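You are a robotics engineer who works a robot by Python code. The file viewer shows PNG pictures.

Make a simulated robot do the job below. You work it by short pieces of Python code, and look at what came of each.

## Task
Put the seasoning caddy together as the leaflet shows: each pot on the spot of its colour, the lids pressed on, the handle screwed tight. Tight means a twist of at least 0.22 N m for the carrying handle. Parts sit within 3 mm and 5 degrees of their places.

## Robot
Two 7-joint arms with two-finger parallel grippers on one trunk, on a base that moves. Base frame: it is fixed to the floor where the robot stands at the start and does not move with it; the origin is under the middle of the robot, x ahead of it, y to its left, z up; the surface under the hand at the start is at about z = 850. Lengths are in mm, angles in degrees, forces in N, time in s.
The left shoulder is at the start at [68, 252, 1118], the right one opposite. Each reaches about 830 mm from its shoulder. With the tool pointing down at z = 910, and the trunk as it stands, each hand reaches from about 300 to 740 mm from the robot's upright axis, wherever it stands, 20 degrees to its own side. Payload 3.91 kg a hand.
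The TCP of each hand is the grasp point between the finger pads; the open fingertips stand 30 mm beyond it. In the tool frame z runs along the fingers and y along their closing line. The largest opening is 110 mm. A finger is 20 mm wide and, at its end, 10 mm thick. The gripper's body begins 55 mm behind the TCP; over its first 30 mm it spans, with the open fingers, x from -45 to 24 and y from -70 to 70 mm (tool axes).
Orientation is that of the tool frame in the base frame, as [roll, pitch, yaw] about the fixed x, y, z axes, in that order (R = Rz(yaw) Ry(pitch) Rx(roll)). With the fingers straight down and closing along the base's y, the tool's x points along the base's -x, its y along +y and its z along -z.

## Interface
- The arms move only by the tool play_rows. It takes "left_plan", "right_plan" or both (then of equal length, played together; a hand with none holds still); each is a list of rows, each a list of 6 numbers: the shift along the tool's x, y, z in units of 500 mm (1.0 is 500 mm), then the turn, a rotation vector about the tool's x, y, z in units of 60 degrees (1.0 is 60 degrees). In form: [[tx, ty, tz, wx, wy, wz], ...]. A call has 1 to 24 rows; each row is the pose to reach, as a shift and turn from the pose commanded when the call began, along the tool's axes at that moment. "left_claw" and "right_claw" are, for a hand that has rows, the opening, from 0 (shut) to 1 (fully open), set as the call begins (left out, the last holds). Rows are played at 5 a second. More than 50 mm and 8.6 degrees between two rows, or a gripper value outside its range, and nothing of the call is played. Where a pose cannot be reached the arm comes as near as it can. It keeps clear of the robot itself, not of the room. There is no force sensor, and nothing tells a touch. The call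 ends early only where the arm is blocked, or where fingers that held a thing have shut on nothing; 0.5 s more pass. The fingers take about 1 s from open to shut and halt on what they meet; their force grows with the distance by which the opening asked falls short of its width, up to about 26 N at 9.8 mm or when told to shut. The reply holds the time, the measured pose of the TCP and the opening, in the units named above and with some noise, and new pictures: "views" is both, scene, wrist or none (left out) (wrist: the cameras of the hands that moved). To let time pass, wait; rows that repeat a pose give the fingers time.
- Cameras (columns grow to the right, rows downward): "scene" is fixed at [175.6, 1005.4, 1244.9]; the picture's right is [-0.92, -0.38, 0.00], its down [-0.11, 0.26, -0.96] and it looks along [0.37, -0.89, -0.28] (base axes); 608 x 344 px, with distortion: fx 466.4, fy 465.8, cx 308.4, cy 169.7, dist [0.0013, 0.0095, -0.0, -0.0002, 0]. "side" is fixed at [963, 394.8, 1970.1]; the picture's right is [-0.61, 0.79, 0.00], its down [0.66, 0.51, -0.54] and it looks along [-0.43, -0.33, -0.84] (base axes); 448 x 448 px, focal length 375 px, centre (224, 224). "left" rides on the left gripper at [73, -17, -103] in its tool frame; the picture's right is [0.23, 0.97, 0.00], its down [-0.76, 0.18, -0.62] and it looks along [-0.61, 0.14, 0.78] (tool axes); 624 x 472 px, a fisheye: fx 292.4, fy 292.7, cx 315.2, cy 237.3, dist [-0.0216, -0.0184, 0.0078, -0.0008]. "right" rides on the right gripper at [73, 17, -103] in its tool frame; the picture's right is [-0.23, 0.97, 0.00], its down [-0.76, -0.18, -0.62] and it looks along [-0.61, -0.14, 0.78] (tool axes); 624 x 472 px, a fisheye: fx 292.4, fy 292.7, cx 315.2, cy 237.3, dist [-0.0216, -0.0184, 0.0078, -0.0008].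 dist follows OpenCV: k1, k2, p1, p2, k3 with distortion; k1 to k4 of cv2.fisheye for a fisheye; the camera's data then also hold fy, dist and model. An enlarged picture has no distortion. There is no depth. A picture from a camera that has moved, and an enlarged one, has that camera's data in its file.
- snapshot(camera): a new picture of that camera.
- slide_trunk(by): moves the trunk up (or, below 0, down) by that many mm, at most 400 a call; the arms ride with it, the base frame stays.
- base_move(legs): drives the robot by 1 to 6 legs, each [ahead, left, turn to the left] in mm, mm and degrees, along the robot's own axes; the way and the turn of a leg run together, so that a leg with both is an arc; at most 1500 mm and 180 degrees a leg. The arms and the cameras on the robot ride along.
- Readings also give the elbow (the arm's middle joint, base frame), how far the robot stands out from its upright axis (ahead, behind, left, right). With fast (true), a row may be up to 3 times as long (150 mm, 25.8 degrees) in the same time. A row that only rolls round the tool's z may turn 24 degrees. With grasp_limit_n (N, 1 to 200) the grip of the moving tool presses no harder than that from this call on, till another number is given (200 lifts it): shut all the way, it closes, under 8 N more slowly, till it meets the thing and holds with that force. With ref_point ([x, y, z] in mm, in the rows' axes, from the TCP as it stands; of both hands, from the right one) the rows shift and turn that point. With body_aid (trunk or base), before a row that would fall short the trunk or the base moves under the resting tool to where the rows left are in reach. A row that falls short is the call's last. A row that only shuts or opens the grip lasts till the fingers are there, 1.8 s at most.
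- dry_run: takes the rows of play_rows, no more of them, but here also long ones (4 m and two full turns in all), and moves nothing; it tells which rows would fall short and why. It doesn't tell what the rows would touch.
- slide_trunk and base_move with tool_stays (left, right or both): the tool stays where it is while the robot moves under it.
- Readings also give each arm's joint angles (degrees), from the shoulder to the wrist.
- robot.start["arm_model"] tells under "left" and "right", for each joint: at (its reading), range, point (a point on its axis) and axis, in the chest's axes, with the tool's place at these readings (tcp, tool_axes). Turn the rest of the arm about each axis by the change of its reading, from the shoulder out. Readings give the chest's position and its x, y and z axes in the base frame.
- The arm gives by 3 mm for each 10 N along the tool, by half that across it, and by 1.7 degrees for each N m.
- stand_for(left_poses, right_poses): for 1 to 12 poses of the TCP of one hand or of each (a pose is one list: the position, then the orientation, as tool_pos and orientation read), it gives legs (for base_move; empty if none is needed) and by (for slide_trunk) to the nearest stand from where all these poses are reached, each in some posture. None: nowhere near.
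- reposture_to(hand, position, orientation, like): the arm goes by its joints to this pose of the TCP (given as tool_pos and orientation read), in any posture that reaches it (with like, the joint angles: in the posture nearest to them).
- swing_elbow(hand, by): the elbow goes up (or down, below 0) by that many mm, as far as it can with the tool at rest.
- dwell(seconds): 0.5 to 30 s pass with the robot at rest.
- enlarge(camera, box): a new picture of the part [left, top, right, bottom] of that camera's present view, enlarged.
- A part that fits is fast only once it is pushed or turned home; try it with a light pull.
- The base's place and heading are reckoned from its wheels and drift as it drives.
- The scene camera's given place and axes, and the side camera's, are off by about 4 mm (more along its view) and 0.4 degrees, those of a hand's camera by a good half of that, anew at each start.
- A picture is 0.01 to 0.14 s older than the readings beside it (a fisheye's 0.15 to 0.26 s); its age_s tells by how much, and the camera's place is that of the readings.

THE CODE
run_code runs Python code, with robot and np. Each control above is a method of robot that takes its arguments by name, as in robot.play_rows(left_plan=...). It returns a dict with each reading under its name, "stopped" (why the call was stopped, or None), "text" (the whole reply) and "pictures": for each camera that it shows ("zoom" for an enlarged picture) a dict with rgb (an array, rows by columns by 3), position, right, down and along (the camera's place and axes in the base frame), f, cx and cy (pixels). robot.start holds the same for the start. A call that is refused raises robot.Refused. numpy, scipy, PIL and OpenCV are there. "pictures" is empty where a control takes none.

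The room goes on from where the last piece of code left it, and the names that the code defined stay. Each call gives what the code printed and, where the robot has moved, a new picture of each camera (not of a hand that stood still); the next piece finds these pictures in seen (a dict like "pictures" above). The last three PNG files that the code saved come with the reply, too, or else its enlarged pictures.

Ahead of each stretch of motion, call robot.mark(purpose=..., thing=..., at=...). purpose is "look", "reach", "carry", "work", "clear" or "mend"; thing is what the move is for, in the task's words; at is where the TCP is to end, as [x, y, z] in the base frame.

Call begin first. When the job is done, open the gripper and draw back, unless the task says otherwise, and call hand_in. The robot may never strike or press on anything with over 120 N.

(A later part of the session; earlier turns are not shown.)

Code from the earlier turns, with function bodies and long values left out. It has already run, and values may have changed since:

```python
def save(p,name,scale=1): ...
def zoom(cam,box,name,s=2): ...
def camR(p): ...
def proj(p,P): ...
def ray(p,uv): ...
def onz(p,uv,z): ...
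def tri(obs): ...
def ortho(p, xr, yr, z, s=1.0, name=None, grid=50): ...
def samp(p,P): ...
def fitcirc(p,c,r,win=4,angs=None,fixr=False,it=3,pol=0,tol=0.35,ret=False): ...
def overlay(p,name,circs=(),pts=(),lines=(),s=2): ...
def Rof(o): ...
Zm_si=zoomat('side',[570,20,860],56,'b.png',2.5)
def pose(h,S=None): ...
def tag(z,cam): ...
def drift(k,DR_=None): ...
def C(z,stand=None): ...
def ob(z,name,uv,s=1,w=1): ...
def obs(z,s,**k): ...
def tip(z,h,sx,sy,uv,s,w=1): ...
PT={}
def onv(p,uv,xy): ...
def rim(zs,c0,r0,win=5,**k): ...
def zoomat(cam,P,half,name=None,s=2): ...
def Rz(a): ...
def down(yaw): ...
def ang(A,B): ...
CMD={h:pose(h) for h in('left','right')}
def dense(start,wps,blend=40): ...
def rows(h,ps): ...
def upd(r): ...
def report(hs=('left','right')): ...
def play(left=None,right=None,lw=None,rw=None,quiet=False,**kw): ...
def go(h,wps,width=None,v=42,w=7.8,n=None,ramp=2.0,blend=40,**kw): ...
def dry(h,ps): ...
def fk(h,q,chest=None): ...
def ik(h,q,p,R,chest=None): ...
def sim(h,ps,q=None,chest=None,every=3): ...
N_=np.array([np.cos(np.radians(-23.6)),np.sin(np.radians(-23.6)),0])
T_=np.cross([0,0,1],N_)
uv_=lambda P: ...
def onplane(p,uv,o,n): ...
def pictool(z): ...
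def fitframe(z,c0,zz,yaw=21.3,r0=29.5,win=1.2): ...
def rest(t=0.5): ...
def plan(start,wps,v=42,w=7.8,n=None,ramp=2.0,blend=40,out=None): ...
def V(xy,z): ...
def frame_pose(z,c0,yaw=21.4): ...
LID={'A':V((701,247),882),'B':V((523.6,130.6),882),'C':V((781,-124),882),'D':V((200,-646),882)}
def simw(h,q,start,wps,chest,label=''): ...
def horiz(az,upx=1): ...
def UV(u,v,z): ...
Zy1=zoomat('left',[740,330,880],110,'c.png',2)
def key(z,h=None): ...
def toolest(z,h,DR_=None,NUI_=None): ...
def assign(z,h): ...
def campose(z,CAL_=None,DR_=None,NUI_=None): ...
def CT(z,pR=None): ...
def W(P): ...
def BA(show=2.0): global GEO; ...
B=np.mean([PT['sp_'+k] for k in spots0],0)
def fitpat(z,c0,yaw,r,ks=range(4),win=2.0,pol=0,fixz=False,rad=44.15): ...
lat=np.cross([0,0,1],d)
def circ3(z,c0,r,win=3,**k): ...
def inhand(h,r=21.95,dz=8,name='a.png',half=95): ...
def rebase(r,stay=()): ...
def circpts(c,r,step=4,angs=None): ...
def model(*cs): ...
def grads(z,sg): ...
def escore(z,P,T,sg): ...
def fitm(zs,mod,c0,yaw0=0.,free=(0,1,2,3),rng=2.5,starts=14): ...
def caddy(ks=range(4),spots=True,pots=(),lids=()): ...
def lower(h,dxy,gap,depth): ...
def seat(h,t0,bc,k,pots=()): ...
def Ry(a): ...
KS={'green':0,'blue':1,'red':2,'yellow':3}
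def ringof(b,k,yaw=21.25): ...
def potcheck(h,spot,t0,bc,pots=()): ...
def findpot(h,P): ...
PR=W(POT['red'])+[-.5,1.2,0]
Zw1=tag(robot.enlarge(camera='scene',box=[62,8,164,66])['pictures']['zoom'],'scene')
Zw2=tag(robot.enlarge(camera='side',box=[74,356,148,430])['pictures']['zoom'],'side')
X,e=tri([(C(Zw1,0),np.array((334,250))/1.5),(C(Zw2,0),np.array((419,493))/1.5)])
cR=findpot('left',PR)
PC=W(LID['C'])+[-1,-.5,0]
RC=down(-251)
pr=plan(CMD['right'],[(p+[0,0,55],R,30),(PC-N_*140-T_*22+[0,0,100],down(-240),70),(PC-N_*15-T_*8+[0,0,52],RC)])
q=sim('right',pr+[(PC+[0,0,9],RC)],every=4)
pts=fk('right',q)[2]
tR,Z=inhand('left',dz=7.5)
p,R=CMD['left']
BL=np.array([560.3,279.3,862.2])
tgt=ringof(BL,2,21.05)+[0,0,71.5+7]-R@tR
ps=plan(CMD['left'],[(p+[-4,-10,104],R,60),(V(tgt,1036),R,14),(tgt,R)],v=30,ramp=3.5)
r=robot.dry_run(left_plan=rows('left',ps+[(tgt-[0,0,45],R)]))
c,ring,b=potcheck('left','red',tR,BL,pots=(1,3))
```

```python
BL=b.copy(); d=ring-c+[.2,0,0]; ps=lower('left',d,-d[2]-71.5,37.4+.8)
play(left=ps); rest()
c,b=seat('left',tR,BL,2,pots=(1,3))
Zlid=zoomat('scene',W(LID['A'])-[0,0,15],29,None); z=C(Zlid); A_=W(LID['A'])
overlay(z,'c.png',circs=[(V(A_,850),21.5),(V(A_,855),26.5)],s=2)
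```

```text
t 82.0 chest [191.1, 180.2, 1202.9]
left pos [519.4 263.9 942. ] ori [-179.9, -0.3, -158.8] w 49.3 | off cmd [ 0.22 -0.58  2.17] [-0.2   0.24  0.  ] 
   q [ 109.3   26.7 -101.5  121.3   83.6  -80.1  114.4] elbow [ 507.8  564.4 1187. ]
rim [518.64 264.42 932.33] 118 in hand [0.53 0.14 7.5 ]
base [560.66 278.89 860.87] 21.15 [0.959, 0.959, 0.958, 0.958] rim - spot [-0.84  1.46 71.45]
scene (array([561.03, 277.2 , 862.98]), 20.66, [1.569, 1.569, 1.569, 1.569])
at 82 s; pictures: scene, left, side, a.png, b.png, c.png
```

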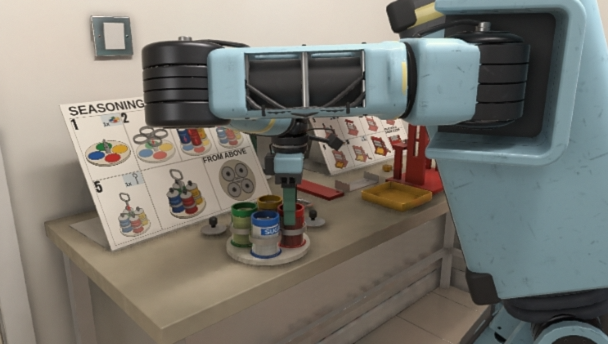

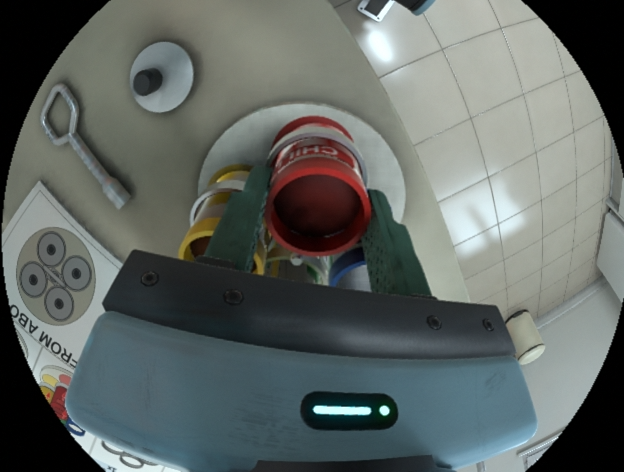

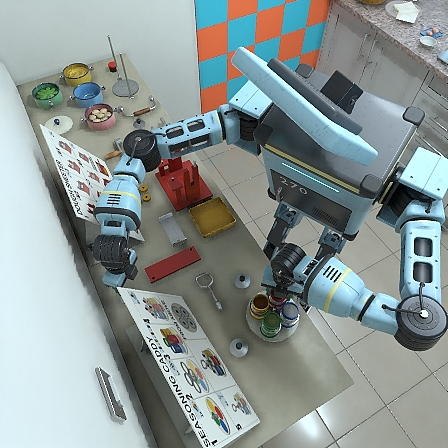

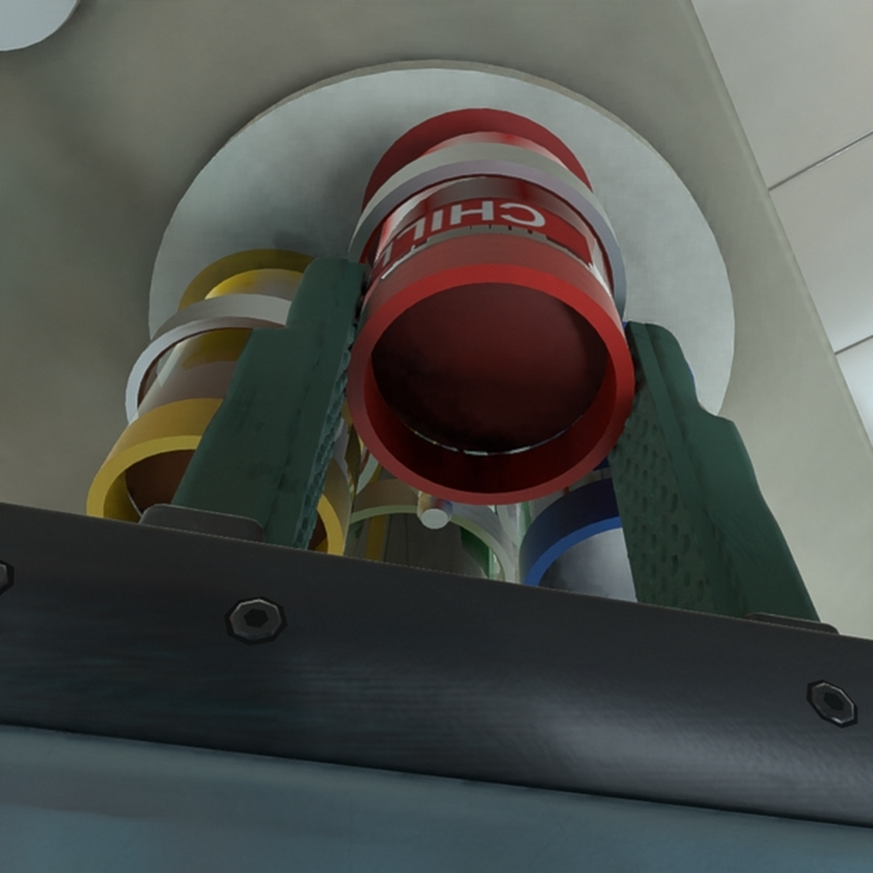

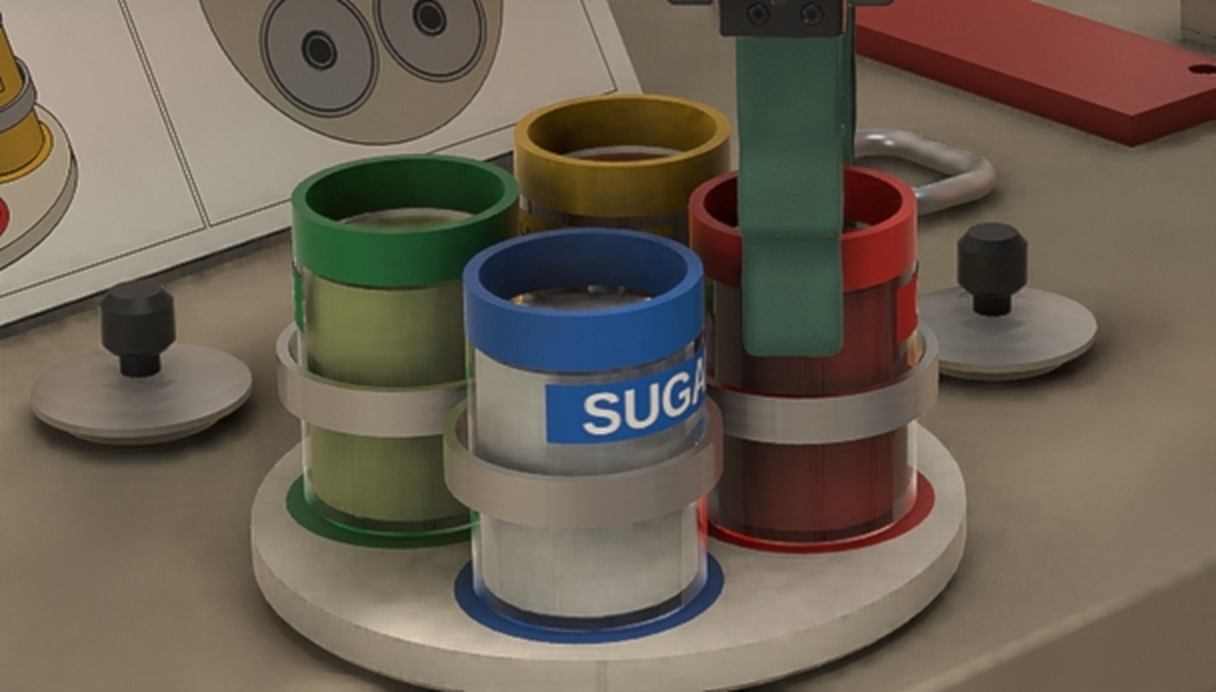

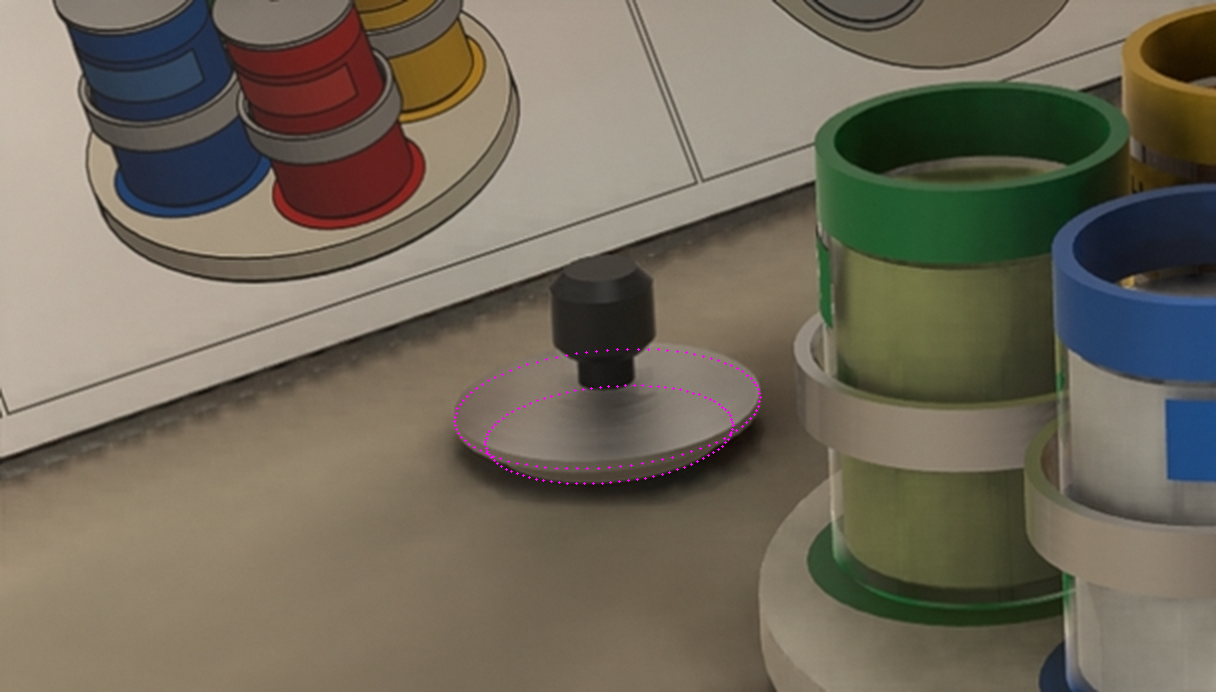

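```python
print(fitcirc(C(Zm_si,0),V(LID['B'],855.7),26.5,win=1.5),fitcirc(C(Zy1,0),V(LID['A'],855.7),26.5,win=1.5))
p,R=CMD['left']; OL=np.array([-.6,2.0,-1.]); LB=W(LID['B'])+OL
pl=plan(CMD['left'],[(p+[0,0,52],R,22),(V(LB,985)+[0,15,0],down(3),30),(V(LB,930),down(0))],v=38)
r=robot.dry_run(left_plan=rows('left',pl+[(LB+[0,0,9],down(0))])); print(r['text']); assert 'every row' in r['text']
print([x[0].round().tolist() for x in pl])
robot.mark(purpose='clear',thing='red pot',at=list(map(float,p)))
play(left=[CMD['left']],lw=60,quiet=True)
robot.mark(purpose='reach',thing='lid next to the base',at=list(map(float,LB+[0,0,9])))
r=play(left=pl); rest()
def findlid(h,P,name='a.png',win=3):
    z=CT(zoomat(h,P-[0,0,20],70)); c,n=circ3(z,P-[0,0,26.1],RL,win=win); print('disc',c,n)
    overlay(z,name,circs=[(c,RL),(c+[0,0,26.1],6.6),(c+[0,0,22.6],9)],s=1.3); return c+[0,0,26.1],n
RL=26.5
findlid('left',LB); findlid('right',PC,'b.png');
```

```text
(array([522.92, 131.02, 855.7 ]), np.float64(26.6), 113) (array([700.5 , 246.97, 855.7 ]), np.float64(26.67), 114)
every row is in reach
[[519.0, 264.0, 947.0], [519.0, 264.0, 977.0], [521.0, 234.0, 990.0], [522.0, 197.0, 988.0], [524.0, 161.0, 980.0], [524.0, 145.0, 951.0], [524.0, 140.0, 933.0], [524.0, 139.0, 930.0]]
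t 85.2 chest [191.3, 180.2, 1202.7]
left pos [525.3 137.5 931.4] ori [-179.7, -0.3, -179.8] w 60.2 | off cmd [ 1.16 -1.41  1.4 ] [-0.3  0.3  0.2] 
   q [ 107.7    4.4 -100.8  103.2   85.5  -79.5   97.6] elbow [ 534.8  442.3 1177.2]
disc [524.84 138.84 855.73] 109
disc [ 784.69 -118.21  855.38] 120
at 86 s; pictures: scene, left, side, a.png, b.png
```

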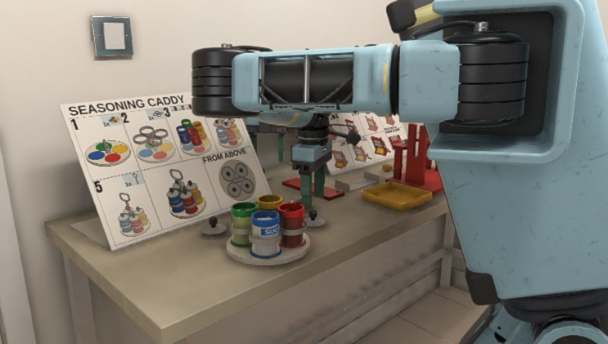

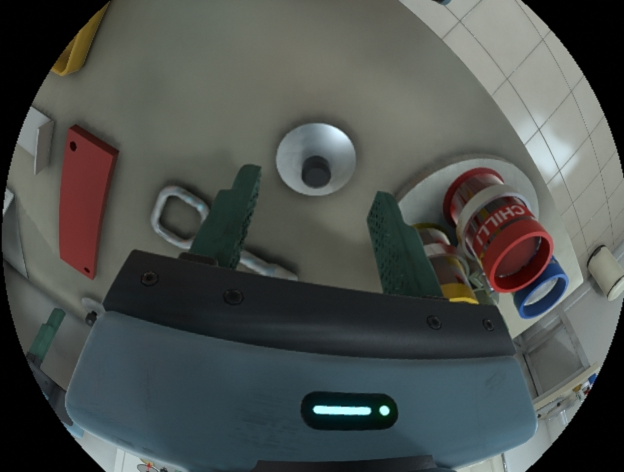

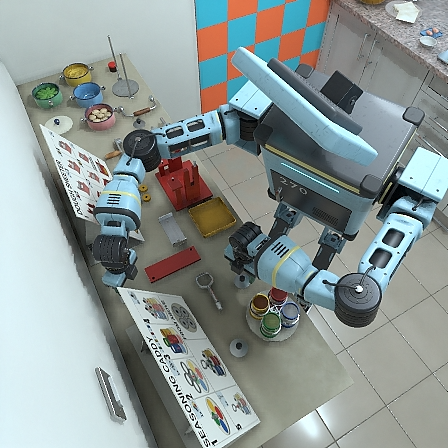

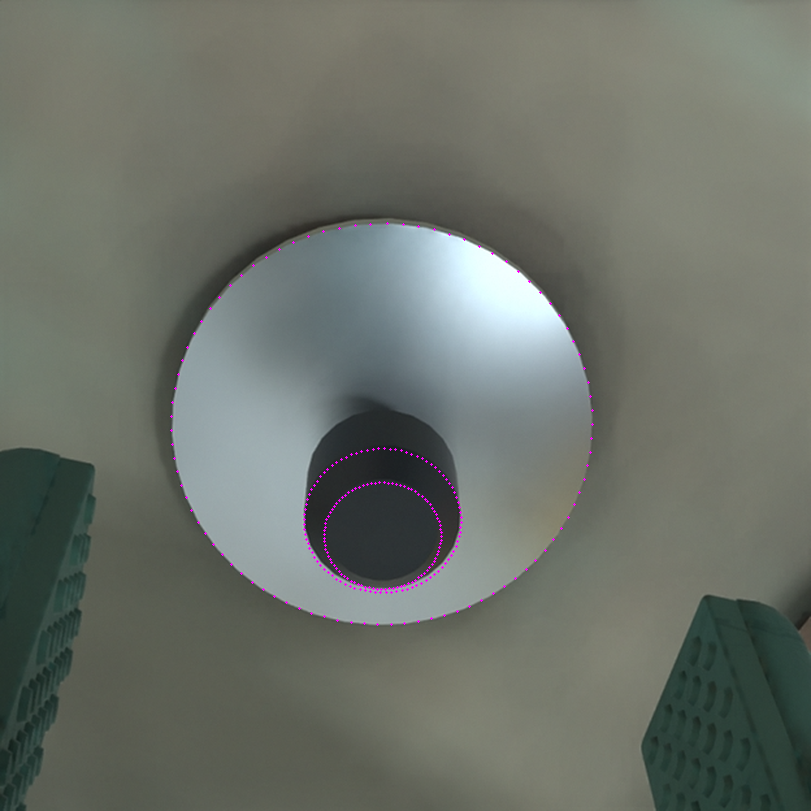

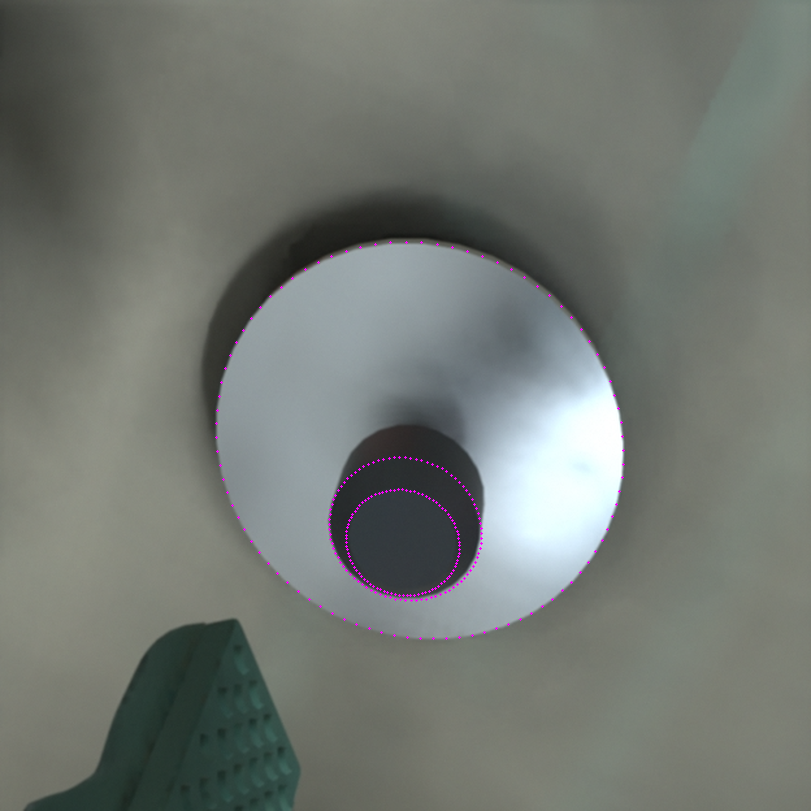

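```python
Zrs=zoomat('side',V(W(B),930),37,'b.png',1.5); Zrc=zoomat('scene',V(W(B),925),34)
rimmod=model(circpts([0,0,0],25,3),circpts([0,0,0],21.95,3)); RIM={}
for k,i in KS.items():
    c0=V(W(PT['sp_'+k]),934.5); q=fitm([C(Zrs),C(Zrc)],rimmod,c0,free=(0,1,2),rng=1,starts=5); RIM[k]=q[0]; print(k,q,q[0]-c0)
c,n=findlid('left',LB)
go('left',[(c+[0,0,10],CMD['left'][1])],width=36,v=25)
play(left=[CMD['left']],lw=0)
discmod=model(circpts([0,0,0],RL,2))
def lidinhand(h,name='a.png'):
    p,R=CMD[h]; z=CT(zoomat(h,p+R@[0,0,34],80)); c,n=circ3(z,p+R@[0,0,36.1],RL,win=2); q=fitm(z,discmod,c,free=(0,1,2),rng=.5,starts=3); print('in hand',R.T@(c-p),n,R.T@(q[0]-p),q[2])
    if name: overlay(z,name,circs=[(c,RL),(c+[0,0,25.5],6)],s=1.3)
    return R.T@(c-p)
tL=lidinhand('left')
```

```text
green (array([601.86, 293.22, 934.92]), 0.0, [4.966, 4.965, 4.965, 4.965]) [-0.18 -0.33  0.42]
blue (array([544.1 , 319.39, 934.85]), 0.0, [5.194, 5.194, 5.194, 5.194]) [-0.82  0.65  0.35]
red (array([519.02, 263.66, 934.71]), 0.0, [4.573, 4.573, 4.573, 4.573]) [-0.73  2.01  0.21]
yellow (array([576.83, 237.34, 934.74]), 0.0, [5.599, 5.599, 5.599, 5.599]) [-0.03  0.88  0.24]
disc [524.85 138.84 855.7 ] 109
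rows 4
t 87.0 chest [191.3, 180.2, 1202.8]
left pos [525.1 136.8 891.9] ori [-179.7, -0.3, -179.7] w 36.3 | off cmd [ 0.25 -2.04  0.1 ] [-0.3  0.3  0.3] 
   q [ 104.8    3.6 -104.6  101.1   82.2  -76.1   97.3] elbow [ 533.9  436.8 1158.6]
t 87.8 chest [191.3, 180.2, 1202.8]
left pos [525.1 136.7 892.4] ori [-179.7, -0.3, -179.7] w 16.5 | off cmd [ 0.25 -2.14  0.6 ] [-0.3  0.3  0.3] 
   q [ 104.8    3.6 -104.5  101.1   82.2  -76.2   97.3] elbow [ 533.2  436.4 1160.5]
in hand [ 0.14  0.28 36.56] 81 [ 0.09  0.31 36.68] [2.2, 2.2, 2.2]
at 88 s; pictures: scene, left, side, b.png, a.png
```

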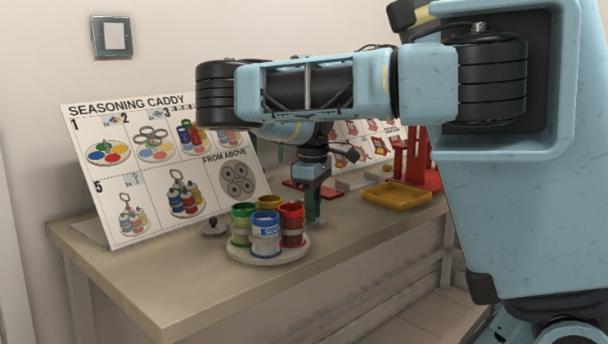

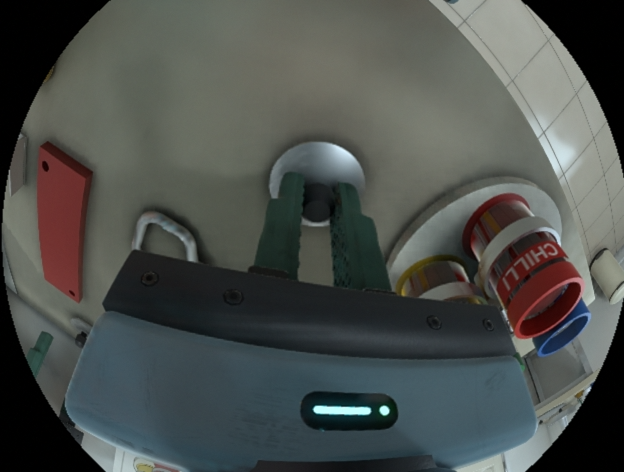

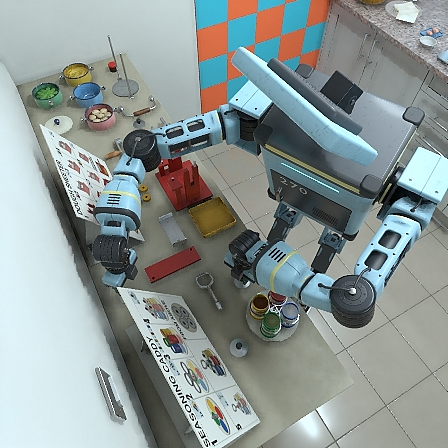

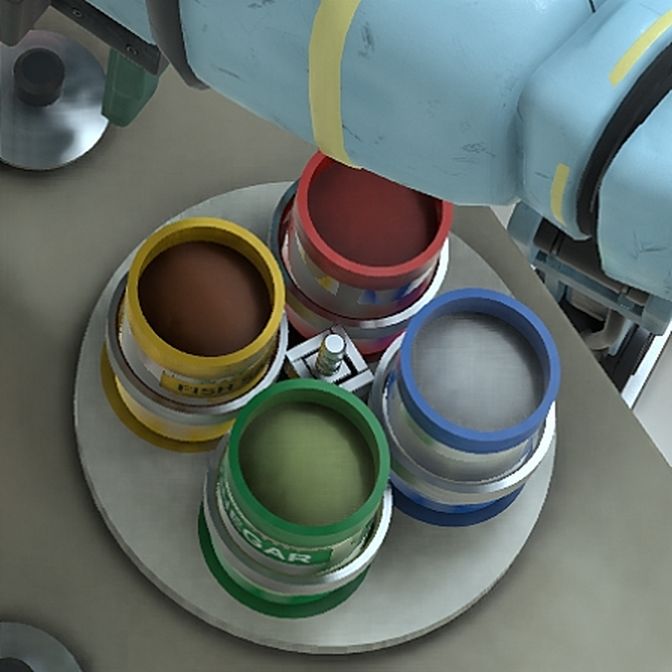

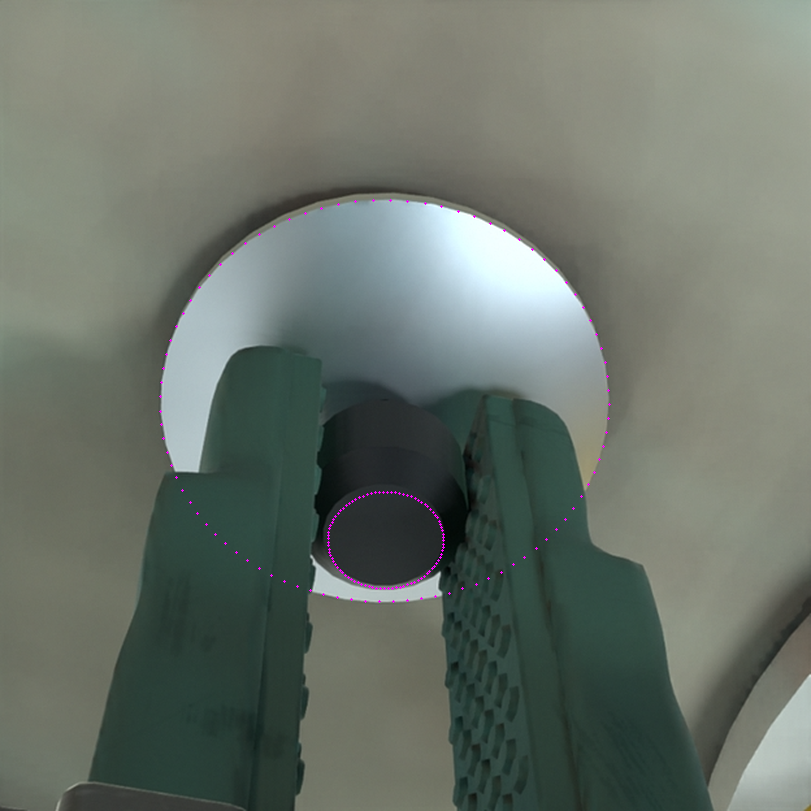

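```python
LIDDED=[]
def lidcheck(h,k,t0,guess):
    p,R=CMD[h]; t=lidinhand(h,None); c=p+R@t
    cs=[circpts([0,0,0],25,2),circpts([0,0,0],21.95,2),circpts([0,0,-13],25,4)]
    for j in RIM:
        if j!=k:
            o=RIM[j]-RIM[k]; cs+=[circpts(o+[0,0,LH],RL,2)] if j in LIDDED else [circpts(o,25,4),circpts(o,21.95,4)]
    z=CT(zoomat(h,V(W(B),935),125)); rim_,yw,sc=fitm(z,model(*cs),guess,0.2,rng=2,starts=8); print('rim',rim_,yw,sc,'disc-rim',c-rim_)
    overlay(z,'a.png',circs=[(c,RL)]+[(rim_+Rz(yw)@(RIM[j]-RIM[k]),21.95) for j in RIM],s=1.5)
    zs=C(zoomat('scene',RIM[k]+[0,0,10],29)); cc=RIM[k]+c-rim_
    q=fitm(zs,model(circpts([0,0,0],RL,2),circpts([0,0,-1.5],RL,angs=np.arange(30,205,3))),cc,free=(0,1),rng=1,starts=5); print('scene disc-rim',q[0]-RIM[k],'lat',(q[0]-RIM[k])@lat,'hand lat',(c-rim_)@lat)
    overlay(zs,'b.png',circs=[(cc,RL),(RIM[k],21.95)])
    return c,rim_
LH=1.5
p,R=CMD['left']; g=np.array([518.64,264.42,933.1]); tgt=g+[0,0,15.7]-R@tL
ps=plan(CMD['left'],[(V(p,1000)+[0,8,0],R,45),(V(tgt,1002),R,14),(tgt,R)],v=38); print([x[0].round().tolist() for x in ps])
robot.mark(purpose='carry',thing='lid to the red pot',at=list(map(float,tgt-[0,0,14.2])))
play(left=ps); rest()
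c,rim_=lidcheck('left','red',tL,g)
```

```text
[[525.0, 139.0, 898.0], [525.0, 141.0, 926.0], [525.0, 144.0, 960.0], [524.0, 158.0, 990.0], [523.0, 190.0, 1001.0], [521.0, 224.0, 1001.0], [519.0, 255.0, 1001.0], [519.0, 264.0, 989.0], [519.0, 264.0, 985.0]]
t 90.1 chest [191.7, 180.4, 1202.4]
left pos [516.4 263.7 987.7] ori [-179.7, -0.3, -179.7] w 16.5 | off cmd [-2.38 -0.44  2.34] [-0.3  0.3  0.3] 
   q [114.1  27.5 -97.8 122.9  90.1 -82.8  93.5] elbow [ 506.1  571.  1215.2]
in hand [ 0.21  0.31 36.31] 84 [ 0.17  0.32 36.4 ] [2.157, 2.156, 2.156]
rim [519.89 264.16 933.87] -0.22 [1.165, 1.165, 1.165, 1.165] disc-rim [-1.32  0.29 15.18]
scene disc-rim [-1.4   0.44 15.18] lat -1.0326071507796524 hand lat -1.0360502895017405
at 91 s; pictures: scene, left, side, a.png, b.png
```

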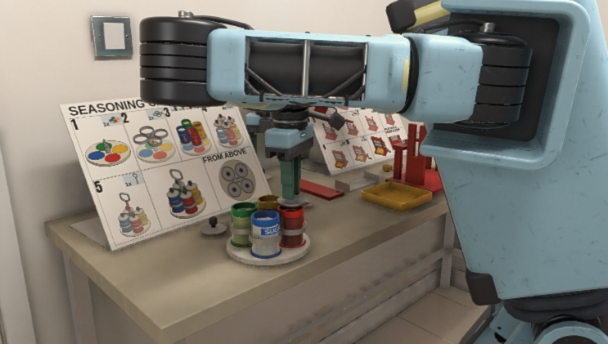

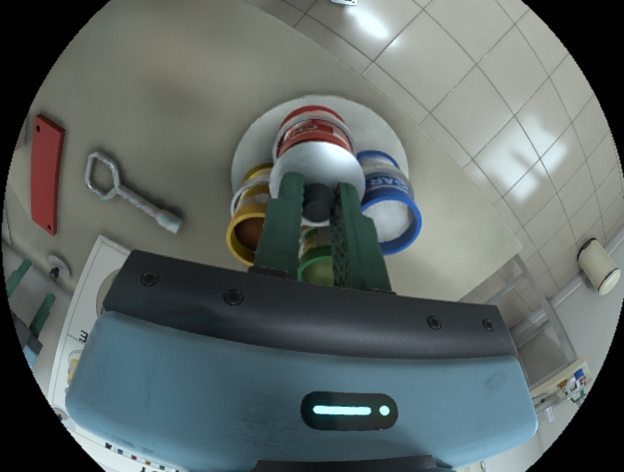

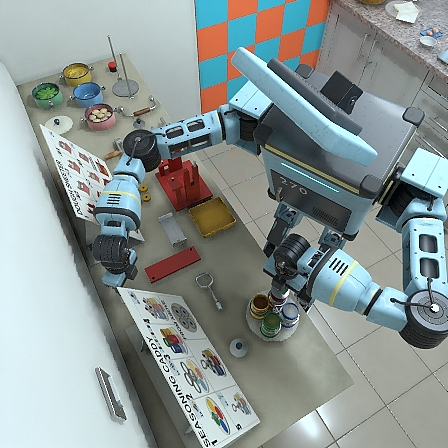

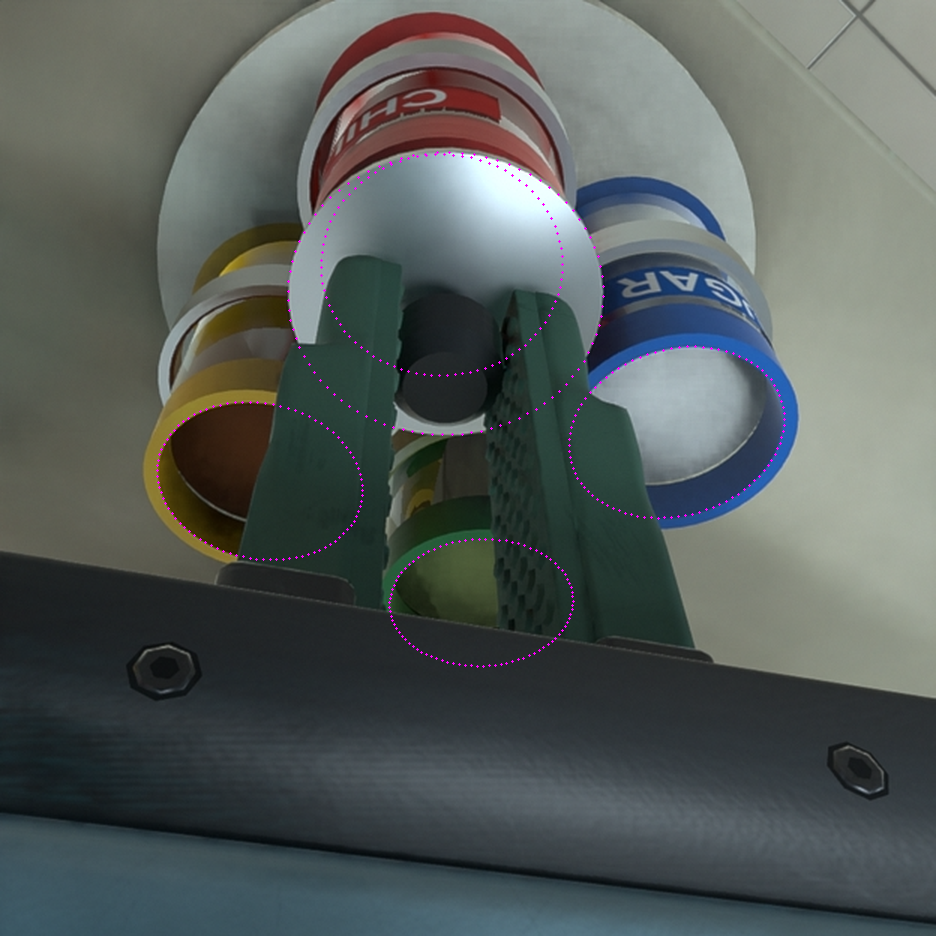

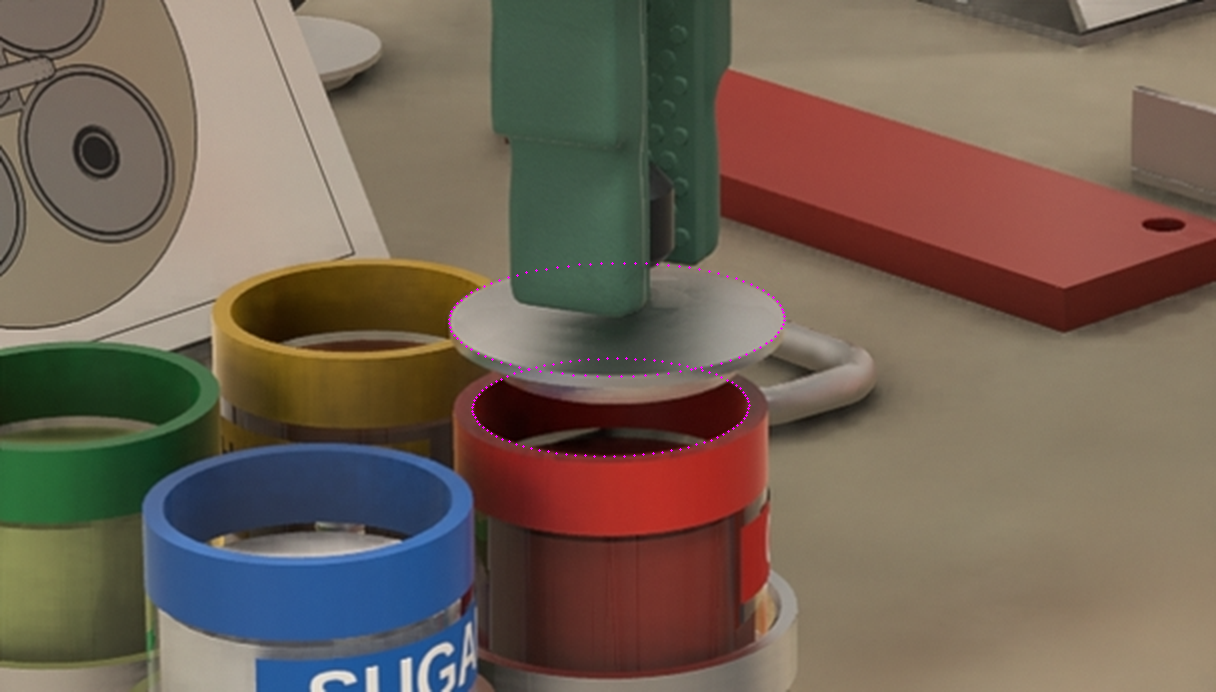

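```python
def lidstate(h,k,name='b.png'):
    zs=C(zoomat('scene',RIM[k]+[0,0,-22],36)); 
    q=fitm(zs,model(circpts([0,0,0],RL,2),circpts([0,0,-1.5],RL,angs=np.arange(30,205,3))),RIM[k]+[0,0,3],free=(0,2),rng=3,starts=10)
    q2=fitm(zs,model(circpts([0,0,-BAND],25,angs=np.arange(40,200,2))),V(q[0],RIM[k][2]+1),free=(2,),rng=3,starts=10)
    print('disc - rim0',q[0]-RIM[k],q[2][:2],' pot lift',round(q2[0][2]-RIM[k][2],2),q2[2][:2]); save(zs,name,2)
    if h: lidinhand(h,None)
q=fitm(C(Zrc),model(circpts([0,0,-13],25,angs=np.arange(40,200,2))),RIM['red'],free=(2,),rng=2); BAND=13-(q[0][2]-RIM['red'][2]); print('band',BAND)
p,R=CMD['left']; d=rim_-c; seatp=p+V(d,d[2]+1.5)
robot.mark(purpose='work',thing='press the lid on the red pot',at=list(map(float,seatp)))
play(left=[(seatp+[0,0,dz],R) for dz in(11,7,4,1.5,-1,-3.5,-5.5,-6.5)]); rest(); report(['left'])
lidstate('left','red')
```

```text
band 12.049152211450973
t 92.3 chest [190.4, 179.8, 1203.9]
left pos [520.1 262.1 973.4] ori [-179.7, -0.2, -179.7] w 16.5 | off cmd [ 0.   -1.75  8.23] [-0.3  0.2  0.3] 
   q [112.5  27.1 -98.8 122.   88.  -82.   93.1] elbow [ 509.   569.4 1206.4]
left pos [520.1 262.1 973.4] ori [-179.7, -0.1, -179.8] w 16.5 | off cmd [ 0.   -1.75  8.23] [-0.3  0.1  0.2] 
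   q [112.5  27.1 -98.8 122.   88.  -82.   93.2] elbow [ 509.   569.4 1206.4]
disc - rim0 [0.92 0.   2.15] [2.422, 2.421]  pot lift 0.24 [2.292, 2.292]
in hand [ 0.21  0.22 36.47] 77 [ 0.15  0.25 36.54] [2.078, 2.078, 2.078]
at 93 s; pictures: scene, left, side, b.png
```

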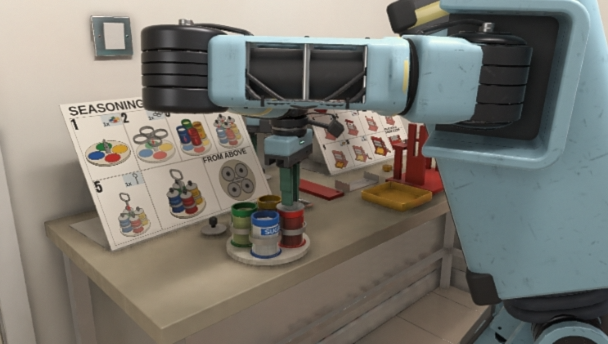

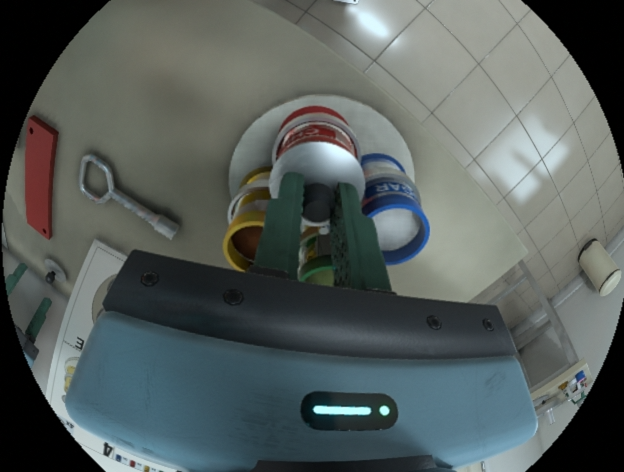

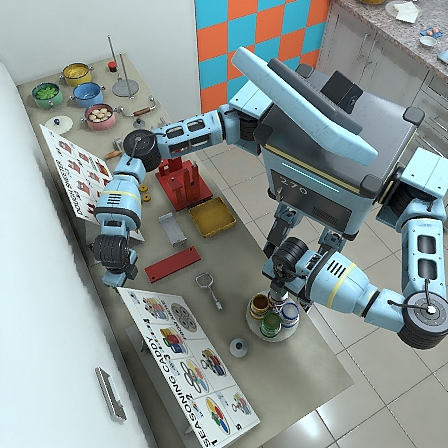

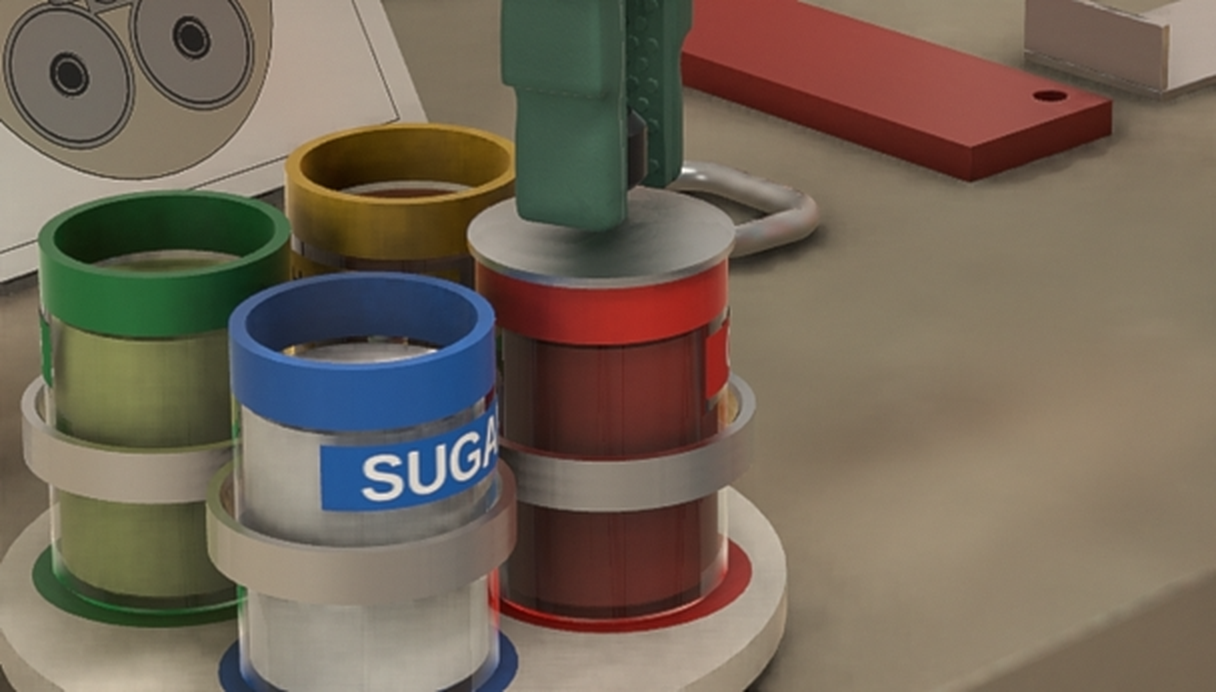

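```python
play(left=[(seatp+[0,0,dz],R) for dz in(-2,2,4,4.5)],quiet=True); report(['left'])
lidstate('left','red')
```

```text
left pos [521.1 262.7 977.8] ori [-179.7, -0.3, -179.7] w 16.5 | off cmd [ 1.   -1.15  1.63] [-0.3  0.3  0.3] 
   q [112.9  27.1 -98.3 122.1  88.7 -82.5  93.1] elbow [ 505.5  568.1 1204.4]
disc - rim0 [0.89 0.   6.41] [2.325, 2.325]  pot lift 4.46 [2.507, 2.507]
in hand [ 0.14  0.2  36.75] 80 [ 0.13  0.22 36.68] [2.035, 2.035, 2.035]
at 94 s; pictures: scene, left, side, b.png
```

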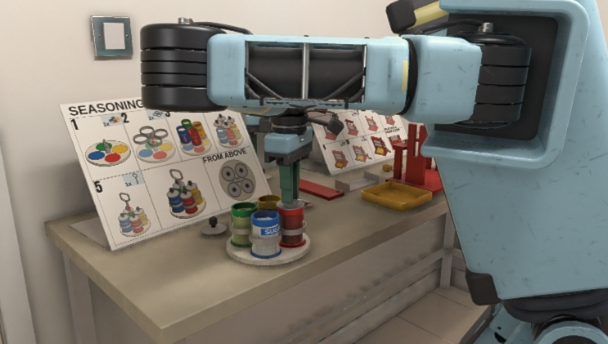

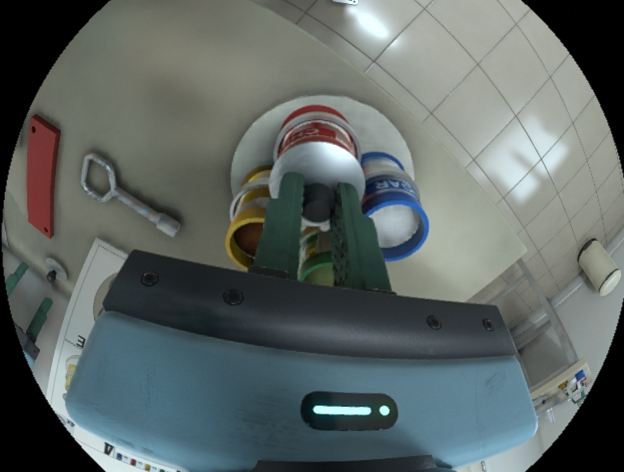

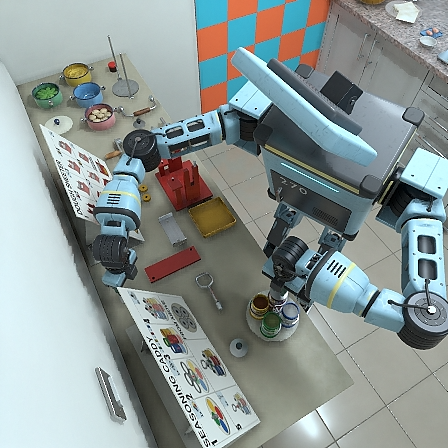

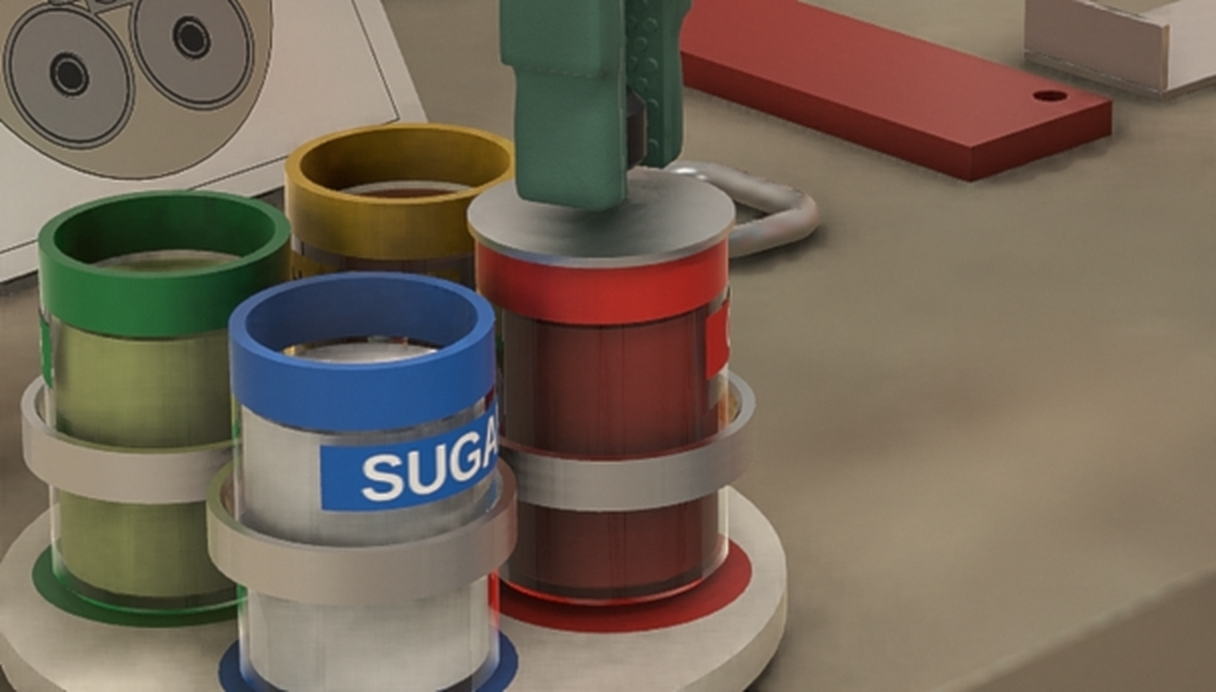

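```python
LH=1.95
play(left=[(seatp+[0,-1.3,dz],R) for dz in(2.5,.5,-.4)],quiet=True); LIDDED.append('red')
p,R=CMD['left']; LA=W(LID['A'])+[0,2,0]
robot.mark(purpose='clear',thing='lid of the red pot',at=list(map(float,p)))
play(left=[CMD['left']],lw=38,quiet=True)
robot.mark(purpose='reach',thing='lid in front of the leaflet',at=list(map(float,LA+[0,0,10])))
ps=plan(CMD['left'],[(p+[0,0,38],R,22),(V(LA,1000)-[20,0,0],R,40),(V(LA,930),R)],v=38); print([x[0].round().tolist() for x in ps])
r=play(left=ps); rest()
c,n=findlid('left',LA,'c.png'); assert n>80 and np.linalg.norm(c-LA)<4
go('left',[(c+[0,0,10],R)],v=25,quiet=True)
play(left=[CMD['left']],lw=0)
tL=lidinhand('left')
def remeasure(name='b.png'):
    Zrs=zoomat('side',V(W(B),930),37,name,1.5); Zrc=zoomat('scene',V(W(B),925),34)
    for k,i in KS.items():
        c0=V(W(PT['sp_'+k]),934.8); m=model(circpts([0,0,LH],RL,2)) if k in LIDDED else rimmod
        q=fitm([C(Zrs),C(Zrc)],m,V(RIM[k],934.8),free=(0,1),rng=1.2,starts=5); RIM[k]=q[0]; print(k,q[0]-c0,q[2][:2])
remeasure()
```

```text
[[520.0, 263.0, 978.0], [526.0, 262.0, 1004.0], [559.0, 261.0, 1007.0], [593.0, 259.0, 1005.0], [627.0, 257.0, 1003.0], [660.0, 256.0, 999.0], [686.0, 255.0, 978.0], [697.0, 255.0, 949.0], [701.0, 255.0, 933.0], [702.0, 255.0, 930.0]]
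t 97.8 chest [192.8, 180.0, 1202.2]
left pos [701.2 252.9 931.4] ori [-179.9, -0.2, -179.8] w 37.4 | off cmd [-0.98 -1.68  1.4 ] [-0.1  0.2  0.2] 
   q [107.1  15.1 -98.5  77.6  89.3 -80.3  60.9] elbow [ 530.4  502.6 1176.8]
disc [702.34 255.04 855.54] 114
rows 4
t 100.2 chest [192.9, 180.0, 1202.0]
left pos [702.3 251.7 893.3] ori [-179.9, -0.1, -179.8] w 16.5 | off cmd [-0.04 -3.34  1.66] [-0.1  0.1  0.2] 
   q [ 104.2   14.2 -100.9   75.6   87.6  -76.5   60.4] elbow [ 527.9  498.4 1152.6]
in hand [ 0.11  0.1  35.68] 95 [ 0.06  0.15 35.76] [2.186, 2.185, 2.185]
green [-0.15 -0.59  0.  ] [3.528, 3.528]
blue [-0.77  0.68  0.  ] [3.822, 3.822]
red [ 0.19 -0.03  0.  ] [4.293, 4.293]
yellow [-0.08  0.87  0.  ] [5.166, 5.166]
at 100 s; pictures: scene, left, side, c.png, a.png, b.png
```

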